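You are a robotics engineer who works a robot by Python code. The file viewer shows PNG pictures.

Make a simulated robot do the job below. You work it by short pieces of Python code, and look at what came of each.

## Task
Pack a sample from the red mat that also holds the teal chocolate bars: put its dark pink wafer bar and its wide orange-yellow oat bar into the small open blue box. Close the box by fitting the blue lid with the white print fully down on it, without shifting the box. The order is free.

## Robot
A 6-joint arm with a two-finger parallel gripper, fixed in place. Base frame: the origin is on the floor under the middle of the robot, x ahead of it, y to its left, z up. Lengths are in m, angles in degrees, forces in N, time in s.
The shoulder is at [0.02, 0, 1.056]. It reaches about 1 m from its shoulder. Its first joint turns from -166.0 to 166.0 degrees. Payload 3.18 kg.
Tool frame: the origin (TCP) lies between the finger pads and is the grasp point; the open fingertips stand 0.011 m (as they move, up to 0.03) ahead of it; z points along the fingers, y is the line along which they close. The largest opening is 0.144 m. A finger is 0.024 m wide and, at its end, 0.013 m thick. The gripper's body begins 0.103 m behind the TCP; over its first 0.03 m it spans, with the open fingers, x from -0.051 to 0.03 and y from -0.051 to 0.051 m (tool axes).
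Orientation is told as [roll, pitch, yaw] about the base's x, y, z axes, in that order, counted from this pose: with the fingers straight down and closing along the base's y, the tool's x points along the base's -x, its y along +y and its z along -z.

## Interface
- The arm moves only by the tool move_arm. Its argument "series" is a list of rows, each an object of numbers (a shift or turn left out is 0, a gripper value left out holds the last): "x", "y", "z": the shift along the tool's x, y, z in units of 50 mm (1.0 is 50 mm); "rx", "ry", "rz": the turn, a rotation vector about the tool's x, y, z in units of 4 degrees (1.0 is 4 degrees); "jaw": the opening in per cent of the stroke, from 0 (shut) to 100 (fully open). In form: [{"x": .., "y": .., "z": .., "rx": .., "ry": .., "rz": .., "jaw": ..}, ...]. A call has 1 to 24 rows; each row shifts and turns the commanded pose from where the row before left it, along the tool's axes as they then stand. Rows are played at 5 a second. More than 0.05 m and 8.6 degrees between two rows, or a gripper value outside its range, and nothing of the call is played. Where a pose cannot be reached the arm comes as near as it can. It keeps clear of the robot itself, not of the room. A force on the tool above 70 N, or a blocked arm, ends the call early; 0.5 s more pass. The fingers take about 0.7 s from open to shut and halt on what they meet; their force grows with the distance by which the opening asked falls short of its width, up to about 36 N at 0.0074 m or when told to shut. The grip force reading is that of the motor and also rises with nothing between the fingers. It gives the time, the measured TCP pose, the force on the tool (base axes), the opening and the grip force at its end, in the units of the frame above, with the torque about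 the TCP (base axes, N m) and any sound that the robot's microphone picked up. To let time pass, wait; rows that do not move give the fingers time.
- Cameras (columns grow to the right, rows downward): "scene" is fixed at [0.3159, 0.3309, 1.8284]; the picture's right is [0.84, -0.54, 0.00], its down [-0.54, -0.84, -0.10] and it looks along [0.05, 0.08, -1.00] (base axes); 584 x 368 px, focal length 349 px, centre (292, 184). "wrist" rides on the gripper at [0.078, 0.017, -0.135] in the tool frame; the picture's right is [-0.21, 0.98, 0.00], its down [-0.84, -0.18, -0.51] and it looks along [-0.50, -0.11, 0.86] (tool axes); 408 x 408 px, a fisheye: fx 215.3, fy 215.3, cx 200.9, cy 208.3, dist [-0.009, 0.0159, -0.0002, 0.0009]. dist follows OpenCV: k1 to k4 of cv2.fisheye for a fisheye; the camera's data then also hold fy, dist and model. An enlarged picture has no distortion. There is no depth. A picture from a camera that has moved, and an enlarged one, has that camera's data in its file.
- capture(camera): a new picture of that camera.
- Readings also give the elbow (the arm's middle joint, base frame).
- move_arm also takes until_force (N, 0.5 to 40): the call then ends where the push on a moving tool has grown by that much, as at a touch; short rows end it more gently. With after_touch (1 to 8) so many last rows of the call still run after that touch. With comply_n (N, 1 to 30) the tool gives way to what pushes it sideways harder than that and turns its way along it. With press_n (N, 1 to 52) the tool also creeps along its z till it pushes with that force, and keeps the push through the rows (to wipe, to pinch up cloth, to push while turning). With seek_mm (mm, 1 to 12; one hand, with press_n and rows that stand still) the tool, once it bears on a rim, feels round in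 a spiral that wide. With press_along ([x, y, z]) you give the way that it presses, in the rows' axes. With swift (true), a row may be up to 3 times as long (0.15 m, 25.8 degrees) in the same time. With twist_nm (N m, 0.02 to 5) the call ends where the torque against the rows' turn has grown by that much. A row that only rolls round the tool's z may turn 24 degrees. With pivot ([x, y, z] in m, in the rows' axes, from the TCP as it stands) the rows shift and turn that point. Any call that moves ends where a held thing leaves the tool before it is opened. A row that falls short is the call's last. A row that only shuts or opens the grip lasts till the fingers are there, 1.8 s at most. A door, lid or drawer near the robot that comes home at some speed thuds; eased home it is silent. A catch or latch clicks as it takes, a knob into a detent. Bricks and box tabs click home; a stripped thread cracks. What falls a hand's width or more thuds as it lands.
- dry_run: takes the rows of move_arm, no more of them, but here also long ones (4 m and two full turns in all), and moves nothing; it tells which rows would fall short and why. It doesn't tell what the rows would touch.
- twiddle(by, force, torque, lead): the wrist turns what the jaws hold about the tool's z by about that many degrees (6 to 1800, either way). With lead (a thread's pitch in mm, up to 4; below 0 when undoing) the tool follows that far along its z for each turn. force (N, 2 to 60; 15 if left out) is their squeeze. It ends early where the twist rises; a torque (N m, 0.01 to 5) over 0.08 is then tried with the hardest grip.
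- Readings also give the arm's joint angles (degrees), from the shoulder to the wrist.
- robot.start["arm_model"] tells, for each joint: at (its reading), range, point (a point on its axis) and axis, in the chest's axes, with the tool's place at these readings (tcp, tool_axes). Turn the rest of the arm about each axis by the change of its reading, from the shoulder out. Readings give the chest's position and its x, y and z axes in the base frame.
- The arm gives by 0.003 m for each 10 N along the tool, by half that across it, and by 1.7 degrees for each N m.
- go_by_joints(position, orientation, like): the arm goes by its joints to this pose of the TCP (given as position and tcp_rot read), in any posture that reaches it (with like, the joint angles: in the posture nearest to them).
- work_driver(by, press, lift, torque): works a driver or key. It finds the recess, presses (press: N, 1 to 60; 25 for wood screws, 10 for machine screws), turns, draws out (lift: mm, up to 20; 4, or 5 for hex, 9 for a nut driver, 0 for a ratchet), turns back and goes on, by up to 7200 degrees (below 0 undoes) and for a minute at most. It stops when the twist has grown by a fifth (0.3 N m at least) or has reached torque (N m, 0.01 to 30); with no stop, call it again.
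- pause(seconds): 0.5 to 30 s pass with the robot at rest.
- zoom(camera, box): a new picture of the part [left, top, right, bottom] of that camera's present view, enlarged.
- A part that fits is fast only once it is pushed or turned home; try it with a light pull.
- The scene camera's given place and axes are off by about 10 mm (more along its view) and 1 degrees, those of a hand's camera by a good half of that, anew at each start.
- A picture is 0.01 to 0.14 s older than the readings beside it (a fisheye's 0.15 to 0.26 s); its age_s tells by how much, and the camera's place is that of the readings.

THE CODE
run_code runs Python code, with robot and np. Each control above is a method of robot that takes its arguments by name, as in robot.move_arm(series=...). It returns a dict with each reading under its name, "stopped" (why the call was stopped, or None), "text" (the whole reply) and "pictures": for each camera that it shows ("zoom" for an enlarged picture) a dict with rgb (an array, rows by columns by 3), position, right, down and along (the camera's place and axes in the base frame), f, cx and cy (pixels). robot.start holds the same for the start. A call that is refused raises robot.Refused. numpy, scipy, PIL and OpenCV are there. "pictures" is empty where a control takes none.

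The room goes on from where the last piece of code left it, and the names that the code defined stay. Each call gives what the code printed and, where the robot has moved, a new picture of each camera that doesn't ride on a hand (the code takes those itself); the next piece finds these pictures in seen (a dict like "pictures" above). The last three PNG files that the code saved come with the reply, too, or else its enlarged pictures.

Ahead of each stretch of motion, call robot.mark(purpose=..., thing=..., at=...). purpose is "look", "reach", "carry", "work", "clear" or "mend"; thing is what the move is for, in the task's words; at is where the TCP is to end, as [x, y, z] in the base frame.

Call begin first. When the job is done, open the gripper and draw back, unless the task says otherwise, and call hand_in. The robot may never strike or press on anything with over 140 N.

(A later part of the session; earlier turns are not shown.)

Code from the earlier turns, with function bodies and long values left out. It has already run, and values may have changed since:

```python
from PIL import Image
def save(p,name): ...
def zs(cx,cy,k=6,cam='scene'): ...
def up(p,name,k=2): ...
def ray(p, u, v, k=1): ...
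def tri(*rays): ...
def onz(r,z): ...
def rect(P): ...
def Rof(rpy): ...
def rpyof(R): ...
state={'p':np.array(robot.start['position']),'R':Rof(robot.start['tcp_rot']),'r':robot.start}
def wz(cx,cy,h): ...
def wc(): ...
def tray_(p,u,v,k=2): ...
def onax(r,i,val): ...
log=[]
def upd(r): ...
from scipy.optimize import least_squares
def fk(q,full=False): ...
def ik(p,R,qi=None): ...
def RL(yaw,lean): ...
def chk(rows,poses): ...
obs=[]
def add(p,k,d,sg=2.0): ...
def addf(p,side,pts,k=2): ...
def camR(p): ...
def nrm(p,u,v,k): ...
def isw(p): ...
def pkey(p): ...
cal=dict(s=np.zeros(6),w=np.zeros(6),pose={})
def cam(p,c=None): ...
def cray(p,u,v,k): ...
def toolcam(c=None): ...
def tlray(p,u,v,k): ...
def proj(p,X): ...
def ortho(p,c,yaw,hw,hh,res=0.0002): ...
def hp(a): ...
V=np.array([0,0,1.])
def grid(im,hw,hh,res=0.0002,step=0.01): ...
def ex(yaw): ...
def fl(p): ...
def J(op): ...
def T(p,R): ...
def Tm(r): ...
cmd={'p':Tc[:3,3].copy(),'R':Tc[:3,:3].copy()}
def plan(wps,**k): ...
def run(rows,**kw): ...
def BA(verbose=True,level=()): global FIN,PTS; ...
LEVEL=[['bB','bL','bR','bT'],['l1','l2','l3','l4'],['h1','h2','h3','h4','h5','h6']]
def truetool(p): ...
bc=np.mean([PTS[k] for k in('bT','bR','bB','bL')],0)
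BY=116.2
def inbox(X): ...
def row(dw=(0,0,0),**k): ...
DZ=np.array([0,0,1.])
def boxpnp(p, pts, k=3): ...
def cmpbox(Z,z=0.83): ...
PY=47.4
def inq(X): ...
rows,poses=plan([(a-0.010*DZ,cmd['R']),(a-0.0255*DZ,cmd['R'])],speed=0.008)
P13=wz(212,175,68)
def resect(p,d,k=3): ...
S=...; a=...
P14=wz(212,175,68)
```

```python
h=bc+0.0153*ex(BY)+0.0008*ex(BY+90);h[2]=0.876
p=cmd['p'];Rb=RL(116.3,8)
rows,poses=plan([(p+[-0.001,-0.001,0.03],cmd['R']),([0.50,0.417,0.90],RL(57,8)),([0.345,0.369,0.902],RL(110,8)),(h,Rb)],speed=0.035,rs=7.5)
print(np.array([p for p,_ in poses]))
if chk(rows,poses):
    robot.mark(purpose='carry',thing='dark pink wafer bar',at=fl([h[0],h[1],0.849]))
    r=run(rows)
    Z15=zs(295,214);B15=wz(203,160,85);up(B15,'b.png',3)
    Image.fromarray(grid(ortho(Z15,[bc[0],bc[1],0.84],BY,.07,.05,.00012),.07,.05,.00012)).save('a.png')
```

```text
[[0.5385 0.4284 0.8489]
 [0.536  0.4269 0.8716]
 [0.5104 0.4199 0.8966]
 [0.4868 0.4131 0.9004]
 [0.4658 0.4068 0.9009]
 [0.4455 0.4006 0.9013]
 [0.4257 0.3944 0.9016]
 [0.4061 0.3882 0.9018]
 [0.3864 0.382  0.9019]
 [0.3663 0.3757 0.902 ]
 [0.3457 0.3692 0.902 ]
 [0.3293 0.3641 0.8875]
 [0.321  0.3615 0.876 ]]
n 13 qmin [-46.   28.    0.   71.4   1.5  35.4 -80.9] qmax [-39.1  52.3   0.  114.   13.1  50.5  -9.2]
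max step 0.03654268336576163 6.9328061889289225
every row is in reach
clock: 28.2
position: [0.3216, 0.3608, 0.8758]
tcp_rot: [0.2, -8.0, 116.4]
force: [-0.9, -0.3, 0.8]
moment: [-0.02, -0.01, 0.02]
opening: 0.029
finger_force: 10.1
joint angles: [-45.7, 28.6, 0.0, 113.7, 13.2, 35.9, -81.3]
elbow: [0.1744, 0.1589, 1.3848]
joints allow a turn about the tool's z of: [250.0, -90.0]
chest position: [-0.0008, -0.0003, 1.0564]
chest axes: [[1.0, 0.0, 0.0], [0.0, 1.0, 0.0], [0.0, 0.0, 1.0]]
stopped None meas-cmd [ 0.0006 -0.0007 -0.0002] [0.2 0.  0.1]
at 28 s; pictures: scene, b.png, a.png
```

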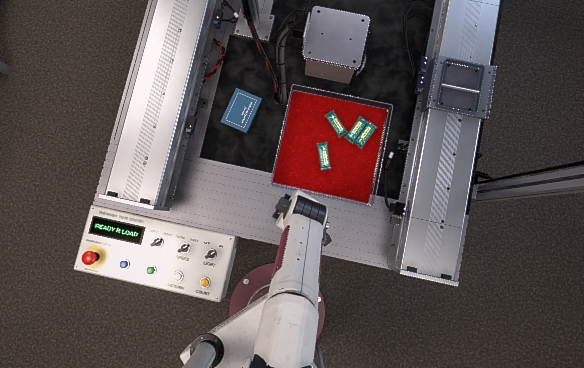

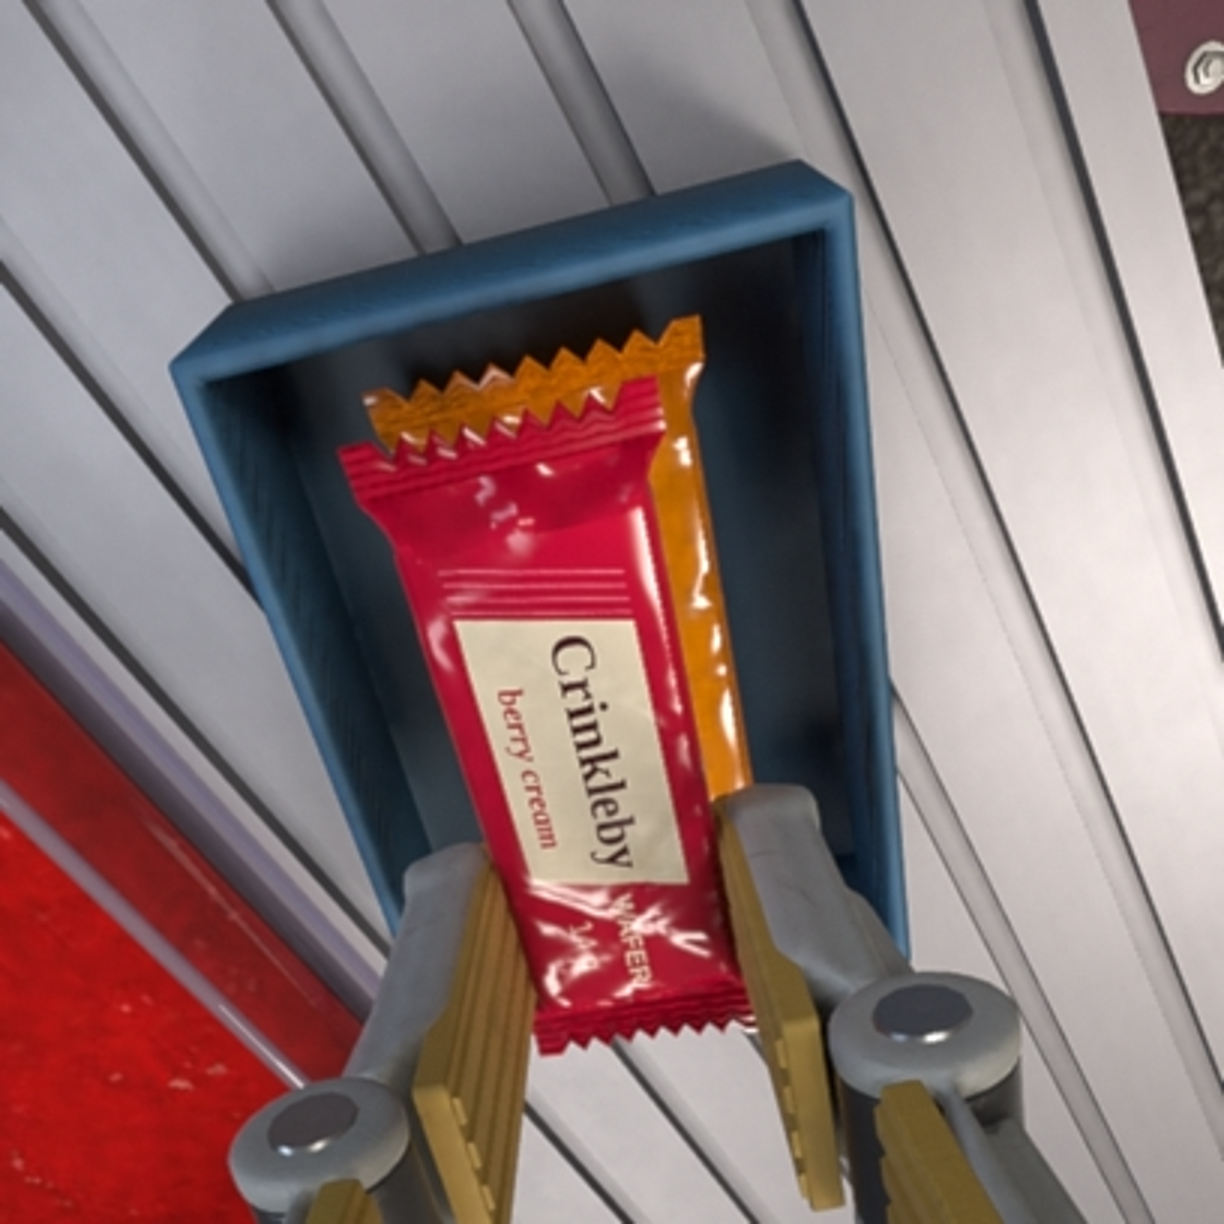

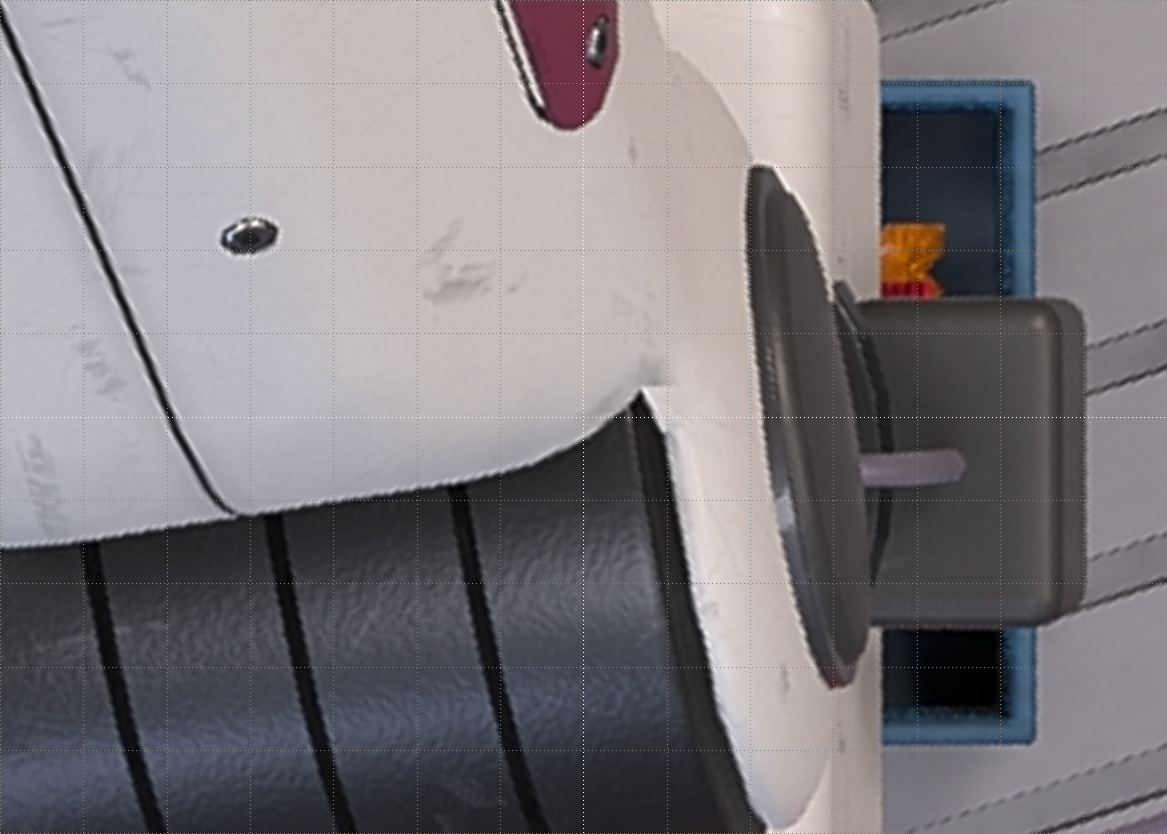

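```python
d=0.0013*ex(BY+90)+0.0012*ex(BY)
rows=[row(-0.004*DZ+d/2)]*2+[row(-0.0045*DZ)]*3+[row(-0.002*DZ)]+[row(-0.0015*DZ)]*6
r=run(rows,until_force=2.5)
B16=wz(203,165,90);up(B16,'b.png',3)
```

```text
clock: 30.9
position: [0.3207, 0.3617, 0.8473]
tcp_rot: [-0.4, -7.8, 116.5]
force: [-0.1, 0.6, 1.6]
moment: [0.01, -0.01, -0.02]
opening: 0.029
finger_force: 10.9
joint angles: [-46.2, 31.5, 0.0, 115.1, 14.2, 31.2, -82.3]
elbow: [0.187, 0.1715, 1.3734]
joints allow a turn about the tool's z of: [250.0, -90.0]
chest position: [-0.0008, -0.0003, 1.0564]
chest axes: [[1.0, 0.0, 0.0], [0.0, 1.0, 0.0], [0.0, 0.0, 1.0]]
stopped in row 11: the force on the tool changed by as much as was asked; the commanded pose now lies on the row's line, as far along as the tool got
stopped stopped in row 11: the force on the tool changed by as much as was asked; the commanded pose now lies on the row's line, as far along as the tool got meas-cmd [ 0.0014 -0.0003  0.0038] [-0.4  0.2  0.2]
at 31 s; pictures: scene, b.png
```

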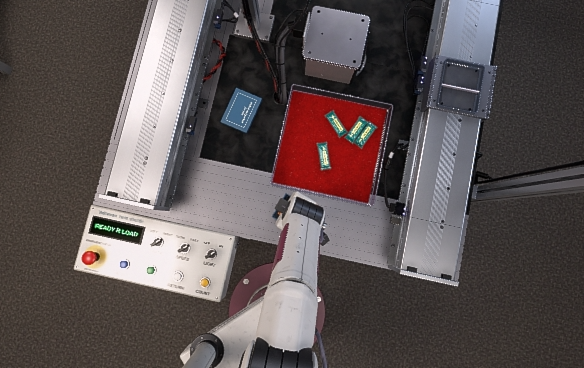

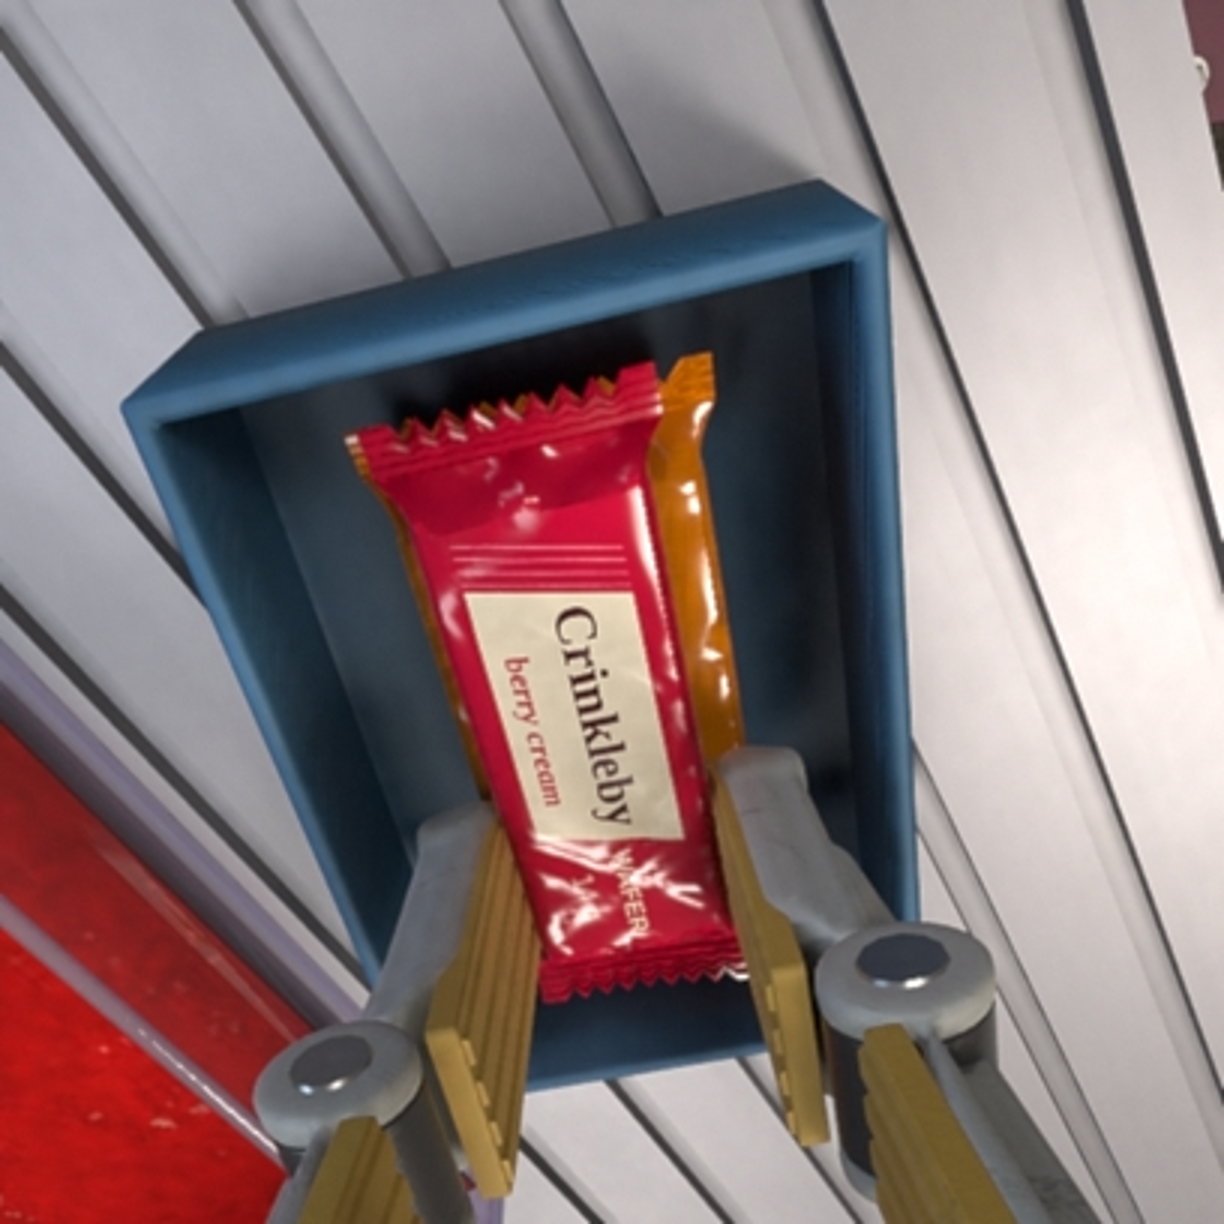

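```python
lc,ll,la=rect([PTS[k] for k in('lc1','lc2','lc3','lc4')]);print(lc,ll,la,rect([PTS[k] for k in('l1','l2','l3','l4')]))
LY=33.9;LEAN=18;Rl=RL(LY,LEAN)
tip=np.array([lc[0],lc[1],0.7968+0.002+0.0037])+0.003*ex(LY);gl=tip-0.028*Rl[:,2];hl=gl-0.04*Rl[:,2];print(gl,hl)
robot.mark(purpose='clear',thing='dark pink wafer bar',at=fl(cmd['p']+0.04*DZ))
r=run([dict(jaw=J(0.035))])
rows,poses=plan([(cmd['p']+0.038*DZ,cmd['R'])],speed=0.018,ease=(True,False))
r=run(rows)
B17=wz(203,150,80);up(B17,'c.png',3)
rows,poses=plan([([0.325,0.41,0.91],RL(105,9)),([0.338,0.60,0.90],RL(53,17)),(hl,Rl)],speed=0.04,rs=7.5,jaw=J(0.106),jw=(0.1,0.8))
print(np.array([p for p,_ in poses]))
if chk(rows,poses):
    robot.mark(purpose='reach',thing='blue lid with the white print',at=fl(gl))
    r=run(rows)
    L18=wz(203,175,90);up(L18,'b.png',3)
    Z18=zs(295,214)
    Image.fromarray(grid(ortho(Z18,bc,BY,.07,.05,.00012),.07,.05,.00012)).save('a.png')
```

```text
[0.3635 0.7039 0.8116] [0.1165, 0.0863, 0.1164, 0.0868] [34.1, 123.5, -146.1, -56.6] (array([0.3633, 0.704 , 0.8119]), [0.092, 0.0617, 0.0923, 0.0617], [33.8, 123.5, -146.2, -56.2])
[0.3588 0.7008 0.8291] [0.3486 0.6939 0.8672]
clock: 31.7
position: [0.3207, 0.3617, 0.8475]
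tcp_rot: [-0.3, -7.9, 116.5]
force: [-1.2, -0.3, 0.3]
mean force: [0.33, 0.26, 0.34]
moment: [-0.02, -0.03, -0.03]
opening: 0.0355
finger_force: 0.1
joint angles: [-46.2, 31.4, 0.0, 115.1, 14.2, 31.3, -82.2]
elbow: [0.187, 0.1715, 1.3734]
joints allow a turn about the tool's z of: [250.0, -90.0]
chest position: [-0.0008, -0.0003, 1.0564]
chest axes: [[1.0, 0.0, 0.0], [0.0, 1.0, 0.0], [0.0, 0.0, 1.0]]
stopped None meas-cmd [0.     0.     0.0002] [ 0.1 -0.1 -0. ]
clock: 33.0
position: [0.3228, 0.3616, 0.8858]
tcp_rot: [-0.4, -8.0, 116.5]
force: [0.2, 0.3, 0.1]
moment: [-0.02, -0.02, -0.02]
opening: 0.0355
finger_force: 0.1
joint angles: [-46.1, 27.4, 0.0, 113.7, 12.3, 36.5, -80.1]
elbow: [0.1674, 0.1555, 1.3885]
joints allow a turn about the tool's z of: [250.0, -90.0]
chest position: [-0.0008, -0.0003, 1.0564]
chest axes: [[1.0, 0.0, 0.0], [0.0, 1.0, 0.0], [0.0, 0.0, 1.0]]
stopped None meas-cmd [ 0.0021 -0.0001  0.0005] [ 0.  -0.2  0. ]
[[0.3218 0.3739 0.8932]
 [0.324  0.3978 0.9073]
 [0.3263 0.4267 0.9099]
 [0.3281 0.4533 0.9095]
 [0.3297 0.4786 0.9087]
 [0.3312 0.5033 0.9075]
 [0.3327 0.5285 0.906 ]
 [0.3345 0.5547 0.904 ]
 [0.3366 0.5831 0.9015]
 [0.3393 0.6145 0.8975]
 [0.3433 0.65   0.8856]
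 [0.3468 0.6791 0.8733]
 [0.3486 0.6939 0.8672]]
n 13 qmin [-68.1  27.5   0.   46.5 -12.1  36.5 -76. ] qmax [-47.   63.4   0.  112.   12.   55.7  39.8]
max step 0.03764388312115527 7.358374245707693
every row is in reach
clock: 36.2
position: [0.3489, 0.6931, 0.8679]
tcp_rot: [0.5, -18.0, 33.8]
force: [-0.1, -0.6, -0.8]
moment: [-0.03, -0.02, 0.02]
opening: 0.1062
finger_force: 0.0
joint angles: [-67.9, 62.8, 0.0, 47.5, -11.7, 55.0, 39.5]
elbow: [0.1583, 0.3411, 1.2013]
joints allow a turn about the tool's z of: [130.0, -210.0]
chest position: [-0.0008, -0.0003, 1.0564]
chest axes: [[1.0, 0.0, 0.0], [0.0, 1.0, 0.0], [0.0, 0.0, 1.0]]
stopped None meas-cmd [ 0.0003 -0.0008  0.0007] [ 0.5  0.  -0.1]
at 36 s; pictures: scene, c.png, b.png, a.png
```

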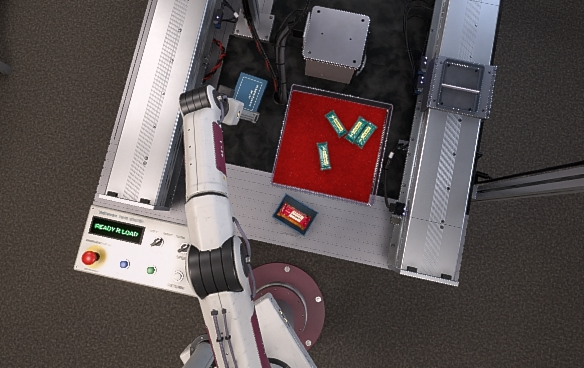

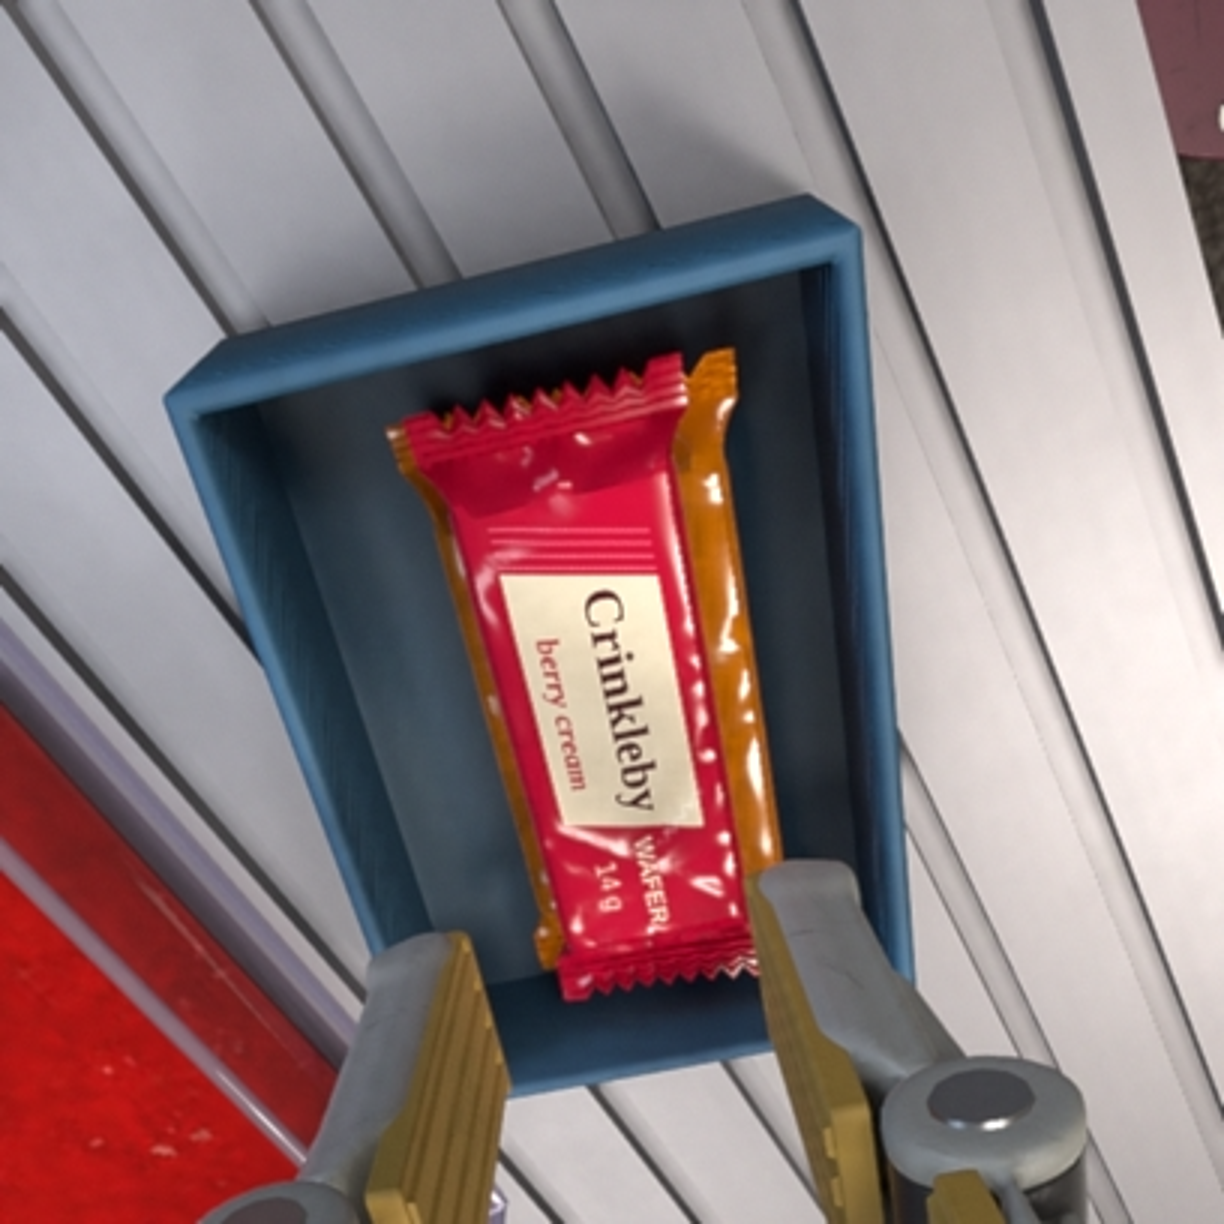

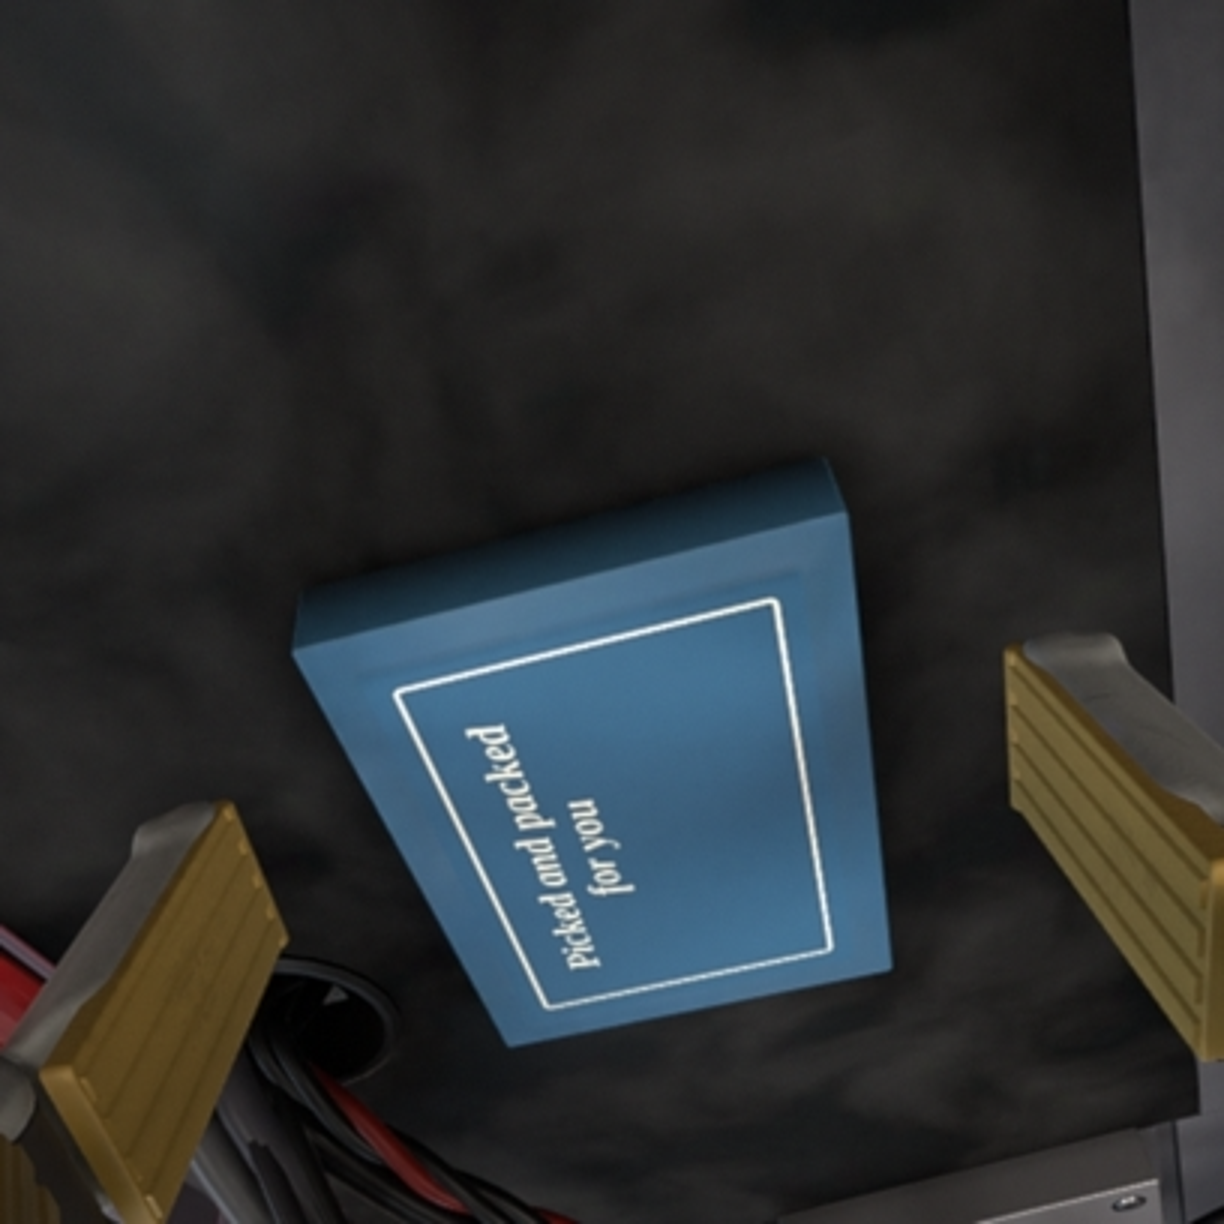

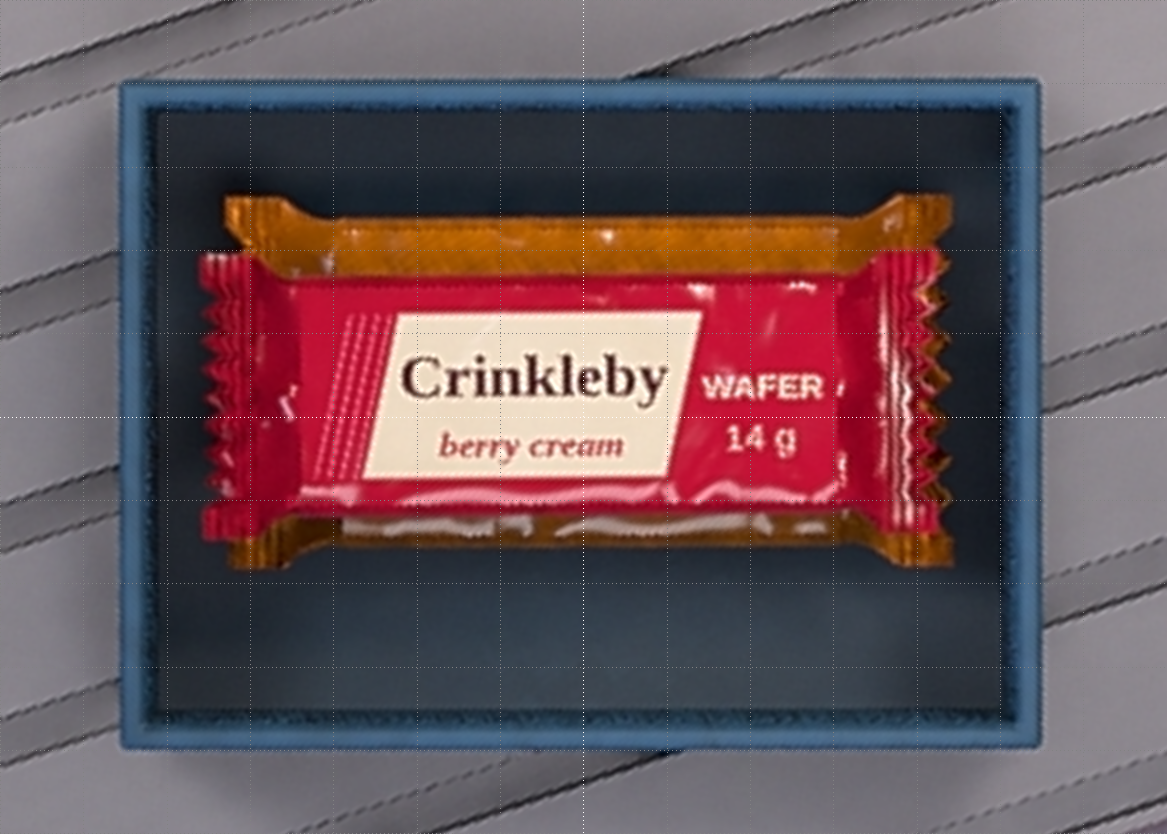

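```python
Zl18=zs(246,98,5);up(Zl18,'a.png');W18=wc();up(W18,'b.png',3)
L18b=wz(203,203,55);up(L18b,'c.png',3)
P=[onz(cray(L18,*uv,3),0.812) for uv in((396,694),(547,1008),(830,949),(775,600))];print(rect(P))
print(log[-1]['text'])
```

```text
(array([0.3925, 0.7216, 0.812 ]), [0.0923, 0.062, 0.0925, 0.0621], [36.2, 126.2, -143.9, -53.6])
clock: 36.2
position: [0.3489, 0.6931, 0.8679]
tcp_rot: [0.5, -18.0, 33.8]
force: [-0.1, -0.6, -0.8]
moment: [-0.03, -0.02, 0.02]
opening: 0.1062
finger_force: 0.0
joint angles: [-67.9, 62.8, 0.0, 47.5, -11.7, 55.0, 39.5]
elbow: [0.1583, 0.3411, 1.2013]
joints allow a turn about the tool's z of: [130.0, -210.0]
chest position: [-0.0008, -0.0003, 1.0564]
chest axes: [[1.0, 0.0, 0.0], [0.0, 1.0, 0.0], [0.0, 0.0, 1.0]]
at 36 s; pictures: a.png, b.png, c.png
```

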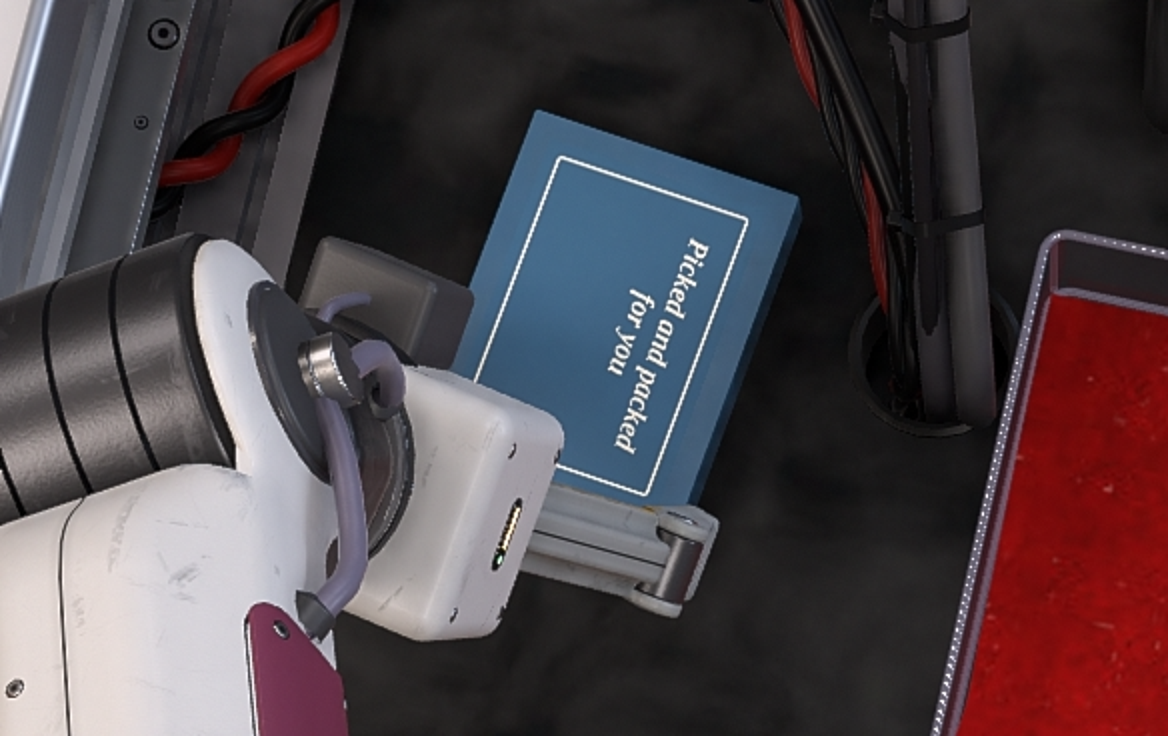

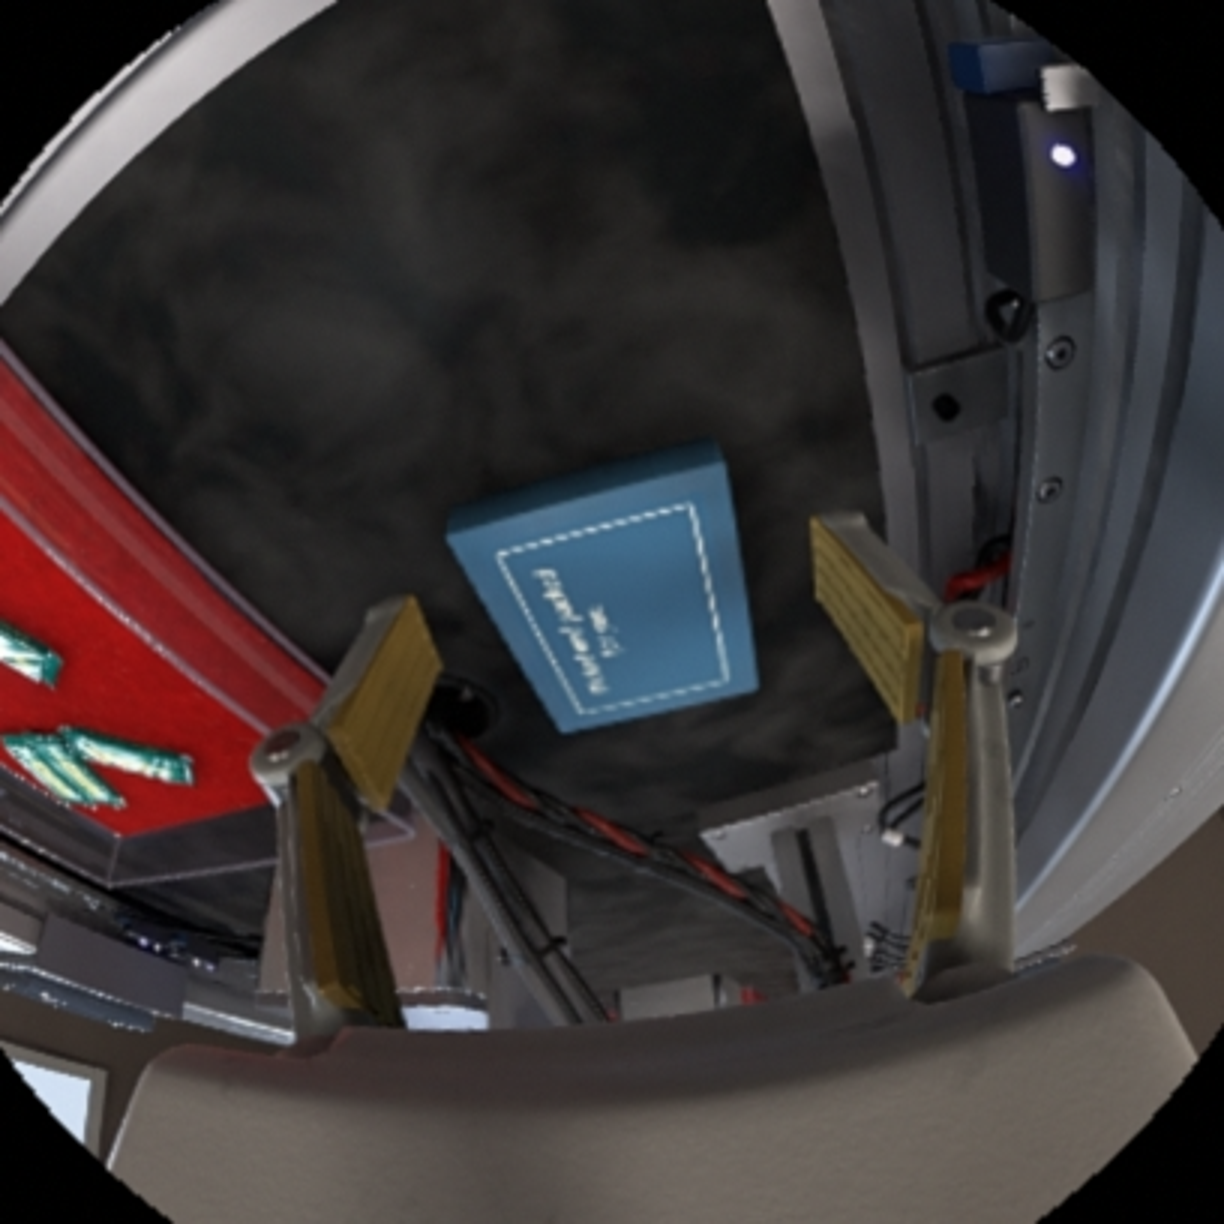

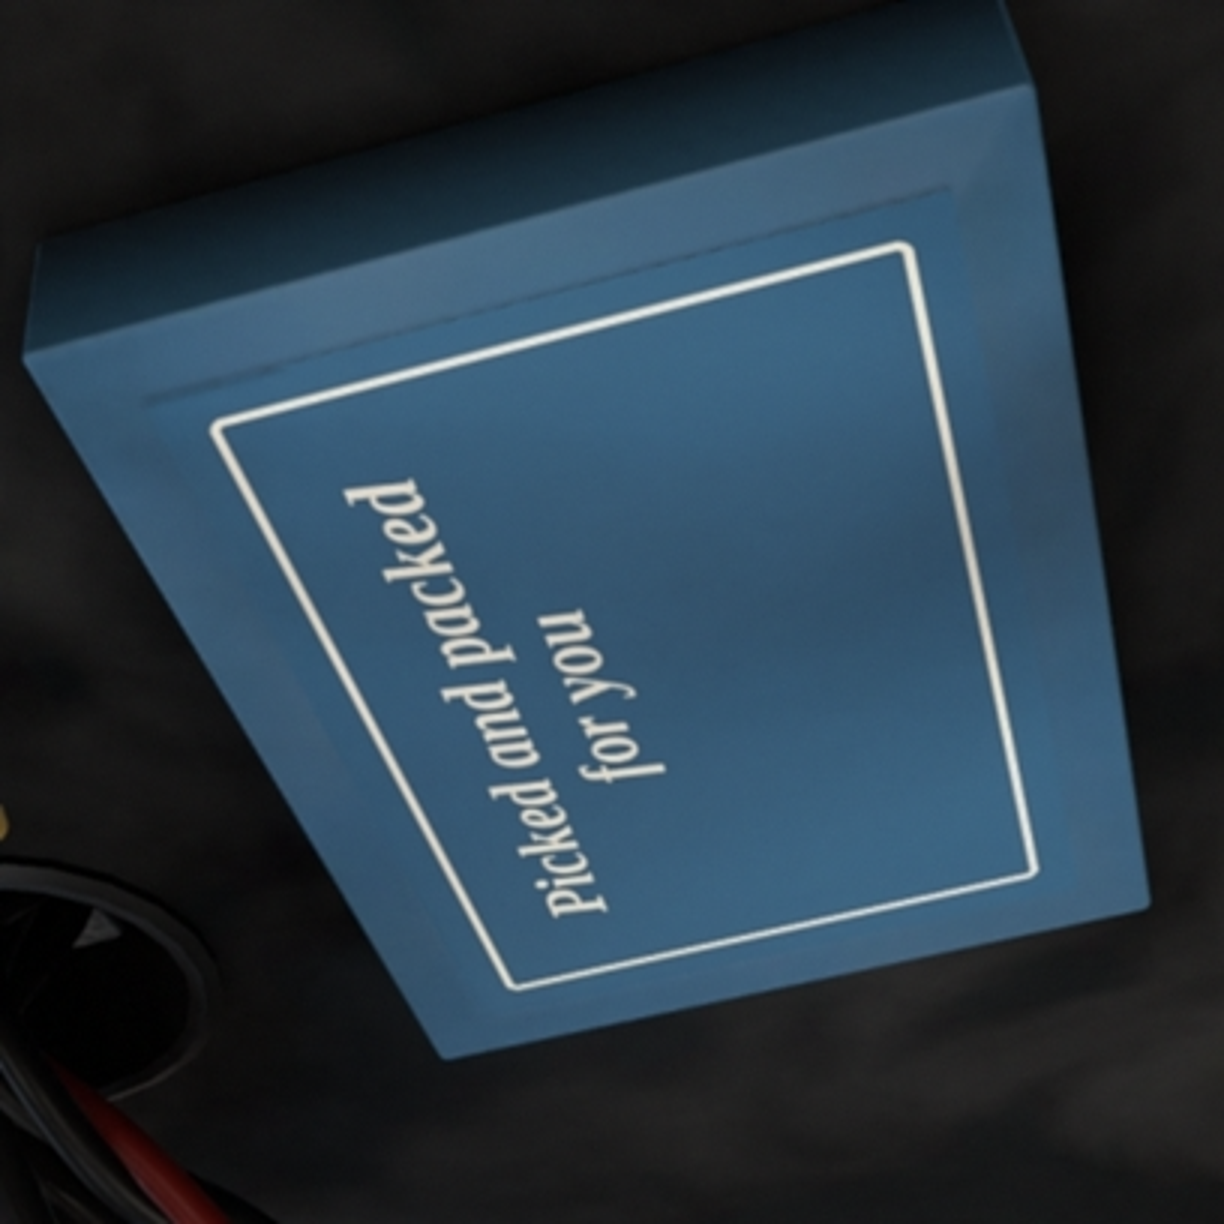

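```python
add(L18b,3,dict(k1=(214,428),k2=(513,989),k3=(1035,873),k4=(906,244),kc1=(23,359),kc2=(445,1061),kc3=(1151,907),kc4=(1033,85)),3)
add(Zl18,2,dict(k1=(647,496),k2=(748,218),k3=(559.5,156),kc2=(798,196),kc3=(537,109)),2)
LEVEL.append(['k1','k2','k3'])
sol=BA(False)
print([PTS[k] for k in('k1','k2','k3','l1')]);zt=PTS['k1'][2]
P=[onz(cray(L18b,*uv,3),zt) for uv in((214,428),(513,989),(1035,873),(906,244))];lc,_,la=rect(P);print(rect(P))
P=[onz(cray(L18b,*uv,3),zt-0.0003) for uv in((23,359),(445,1061),(1151,907),(1033,85))];print(rect(P))
print(tri(cray(L18b,38,243,3),(P[0],V)))
a,S=truetool(L18b);print(a,a-cmd['p'],a-state['p'],rpyof(S))
for lean in (18,20,22,24):
    R=RL(36.2,lean);g=np.array([lc[0],lc[1],0.803])+0.003*ex(36.2)-0.028*R[:,2]
    print(lean,[ik(g+d,R)[0][[3,4,5]] for d in ([0,0,0],[0,-0.003,0.02],[-0.01,-0.03,0.05])], ik(bc+[0,0,0.02],RL(116.2,lean))[0])
```

```text
rms 0.8420346349252794 max 13.24438837791181 frms 0.5013057778925768
scene [ 0.0066 -0.002  -0.0092  0.0082 -0.0136 -0.0001] 
wrist [-0.0052 -0.0036  0.0081  0.0077  0.0053  0.0049] 
toolcam [ 0.0771  0.0117 -0.1267] 
finger [ 0.0117  0.0115  0.0559 -0.      0.0019] [0.0359, 0.0545, 0.0604, 0.0931, 0.1435] [0.0294 0.0291 0.0289 0.0252 0.0105]
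[array([0.3883, 0.6771, 0.8227]), array([0.4603, 0.7335, 0.8228]), array([0.4227, 0.7817, 0.8228]), array([0.3414, 0.65  , 0.8127])]
(array([0.4055, 0.7294, 0.8227]), [0.0918, 0.0614, 0.092, 0.0614], [37.9, 127.9, -142.0, -51.9])
(array([0.4055, 0.7295, 0.8224]), [0.116, 0.0858, 0.116, 0.0857], [38.0, 127.9, -142.0, -52.1])
(array([0.3862, 0.6599, 0.8064]), [0.0, 0.0])
[0.3574 0.6989 0.8773] [0.0088 0.005  0.0102] [0.0085 0.0058 0.0094] [  0.6002 -18.1495  34.067 ]
18 [array([12. , -9.2, 67. ]), array([12. , -9.1, 68.9]), array([34.8, -9.7, 61.7])] [ -38.5   31.2    0.   118.2   35.2   31.6 -108.1]
20 [array([ 12. , -10.4,  67. ]), array([ 12. , -10.3,  68.9]), array([ 41. , -11.4,  56.6])] [ -37.4   31.4    0.   118.6   39.1   32.1 -112.7]
22 [array([ 23.4, -12.3,  60.1]), array([ 26.1, -12.3,  60.2]), array([ 46. , -13.4,  52.2])] [ -36.3   31.6    0.   119.    42.9   32.8 -117.1]
24 [array([ 32.7, -14.7,  53.4]), array([ 34.4, -14.5,  54. ]), array([ 50.4, -15.7,  48.1])] [ -35.2   32.     0.   119.4   46.4   33.7 -121.3]
at 36 s; pictures: none, as the robot has not moved
```

```python
obs[:]=[o for o in obs if not o[0].startswith('k')];LEVEL.pop()
sol=BA(False)
Zl19=zs(246,98,5);L19=wz(203,203,55)
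c0=[0.40,0.727,0.812]
ims=[grid(ortho(p,c0,36.2,.09,.06,.0003),.09,.06,.0003) for p in (L18,L18b,L19,seen['scene'],Zl18,Zl19)]
Image.fromarray(np.hstack([np.vstack(ims[:3]),np.vstack(ims[3:])])).save('a.png')
print([p['position'] for p in (L18,L18b,L19)])
```

```text
rms 0.5469018719330926 max 3.780676065818566 frms 0.48766305450818026
scene [ 0.0066 -0.0005 -0.0137  0.0109 -0.0138  0.0018] 
wrist [-0.005  -0.0036  0.008   0.0073  0.0041  0.006 ] 
toolcam [ 0.0771  0.0119 -0.1268] 
finger [ 0.0117  0.0115  0.0559 -0.      0.0019] [0.0359, 0.0545, 0.0604, 0.0931, 0.1435] [0.0293 0.0289 0.0287 0.025  0.0104]
[array([0.2442, 0.642 , 0.9735]), array([0.2442, 0.6419, 0.9735]), array([0.2442, 0.6419, 0.9735])]
at 36 s; pictures: a.png
```

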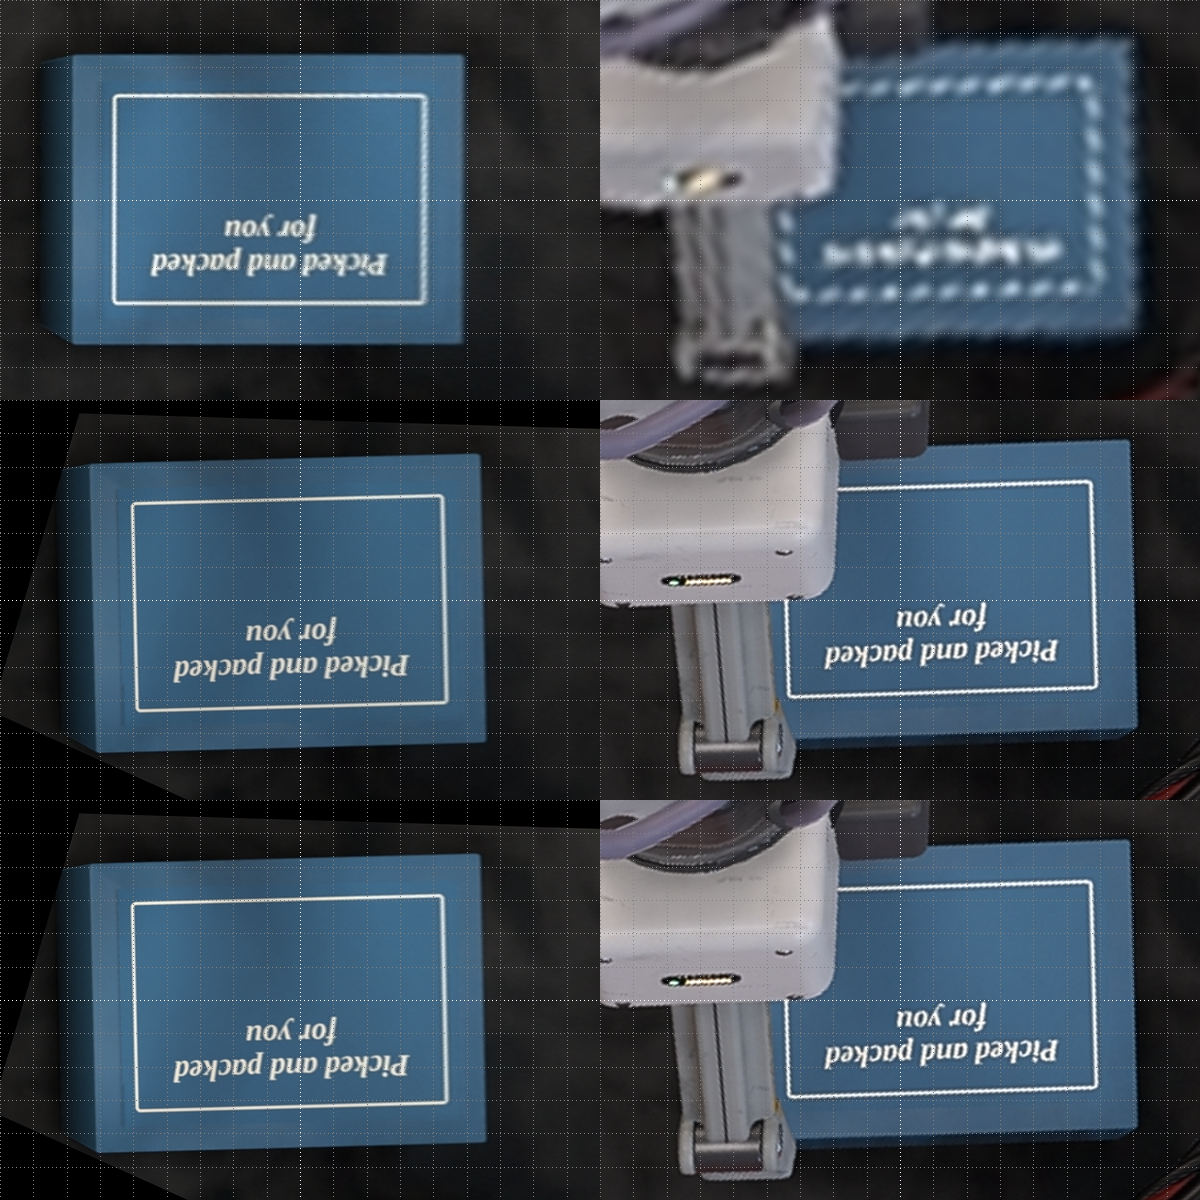

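```python
upd(robot.pause(seconds=0.5))
Zl20=zs(246,98,5);L20=wz(205,210,55)
ims=[grid(ortho(p,c0,36.2,.09,.06,.0003),.09,.06,.0003) for p in (L19,L20,Zl19,Zl20)]
Image.fromarray(np.hstack([np.vstack(ims[:2]),np.vstack(ims[2:])])).save('a.png');up(L20,'b.png',3);up(Zl20,'c.png')
```

```text
clock: 36.8
position: [0.349, 0.6931, 0.8681]
tcp_rot: [0.5, -18.2, 34.0]
force: [-0.4, -0.4, 0.3]
mean force: [-0.1, -0.1, 0.09]
moment: [-0.01, -0.01, -0.03]
opening: 0.1062
finger_force: 0.1
joint angles: [-67.9, 62.7, 0.0, 47.7, -11.7, 54.7, 39.5]
elbow: [0.1575, 0.3401, 1.2038]
chest position: [-0.0008, -0.0003, 1.0564]
chest axes: [[1.0, 0.0, 0.0], [0.0, 1.0, 0.0], [0.0, 0.0, 1.0]]
at 37 s; pictures: scene, a.png, b.png, c.png
```

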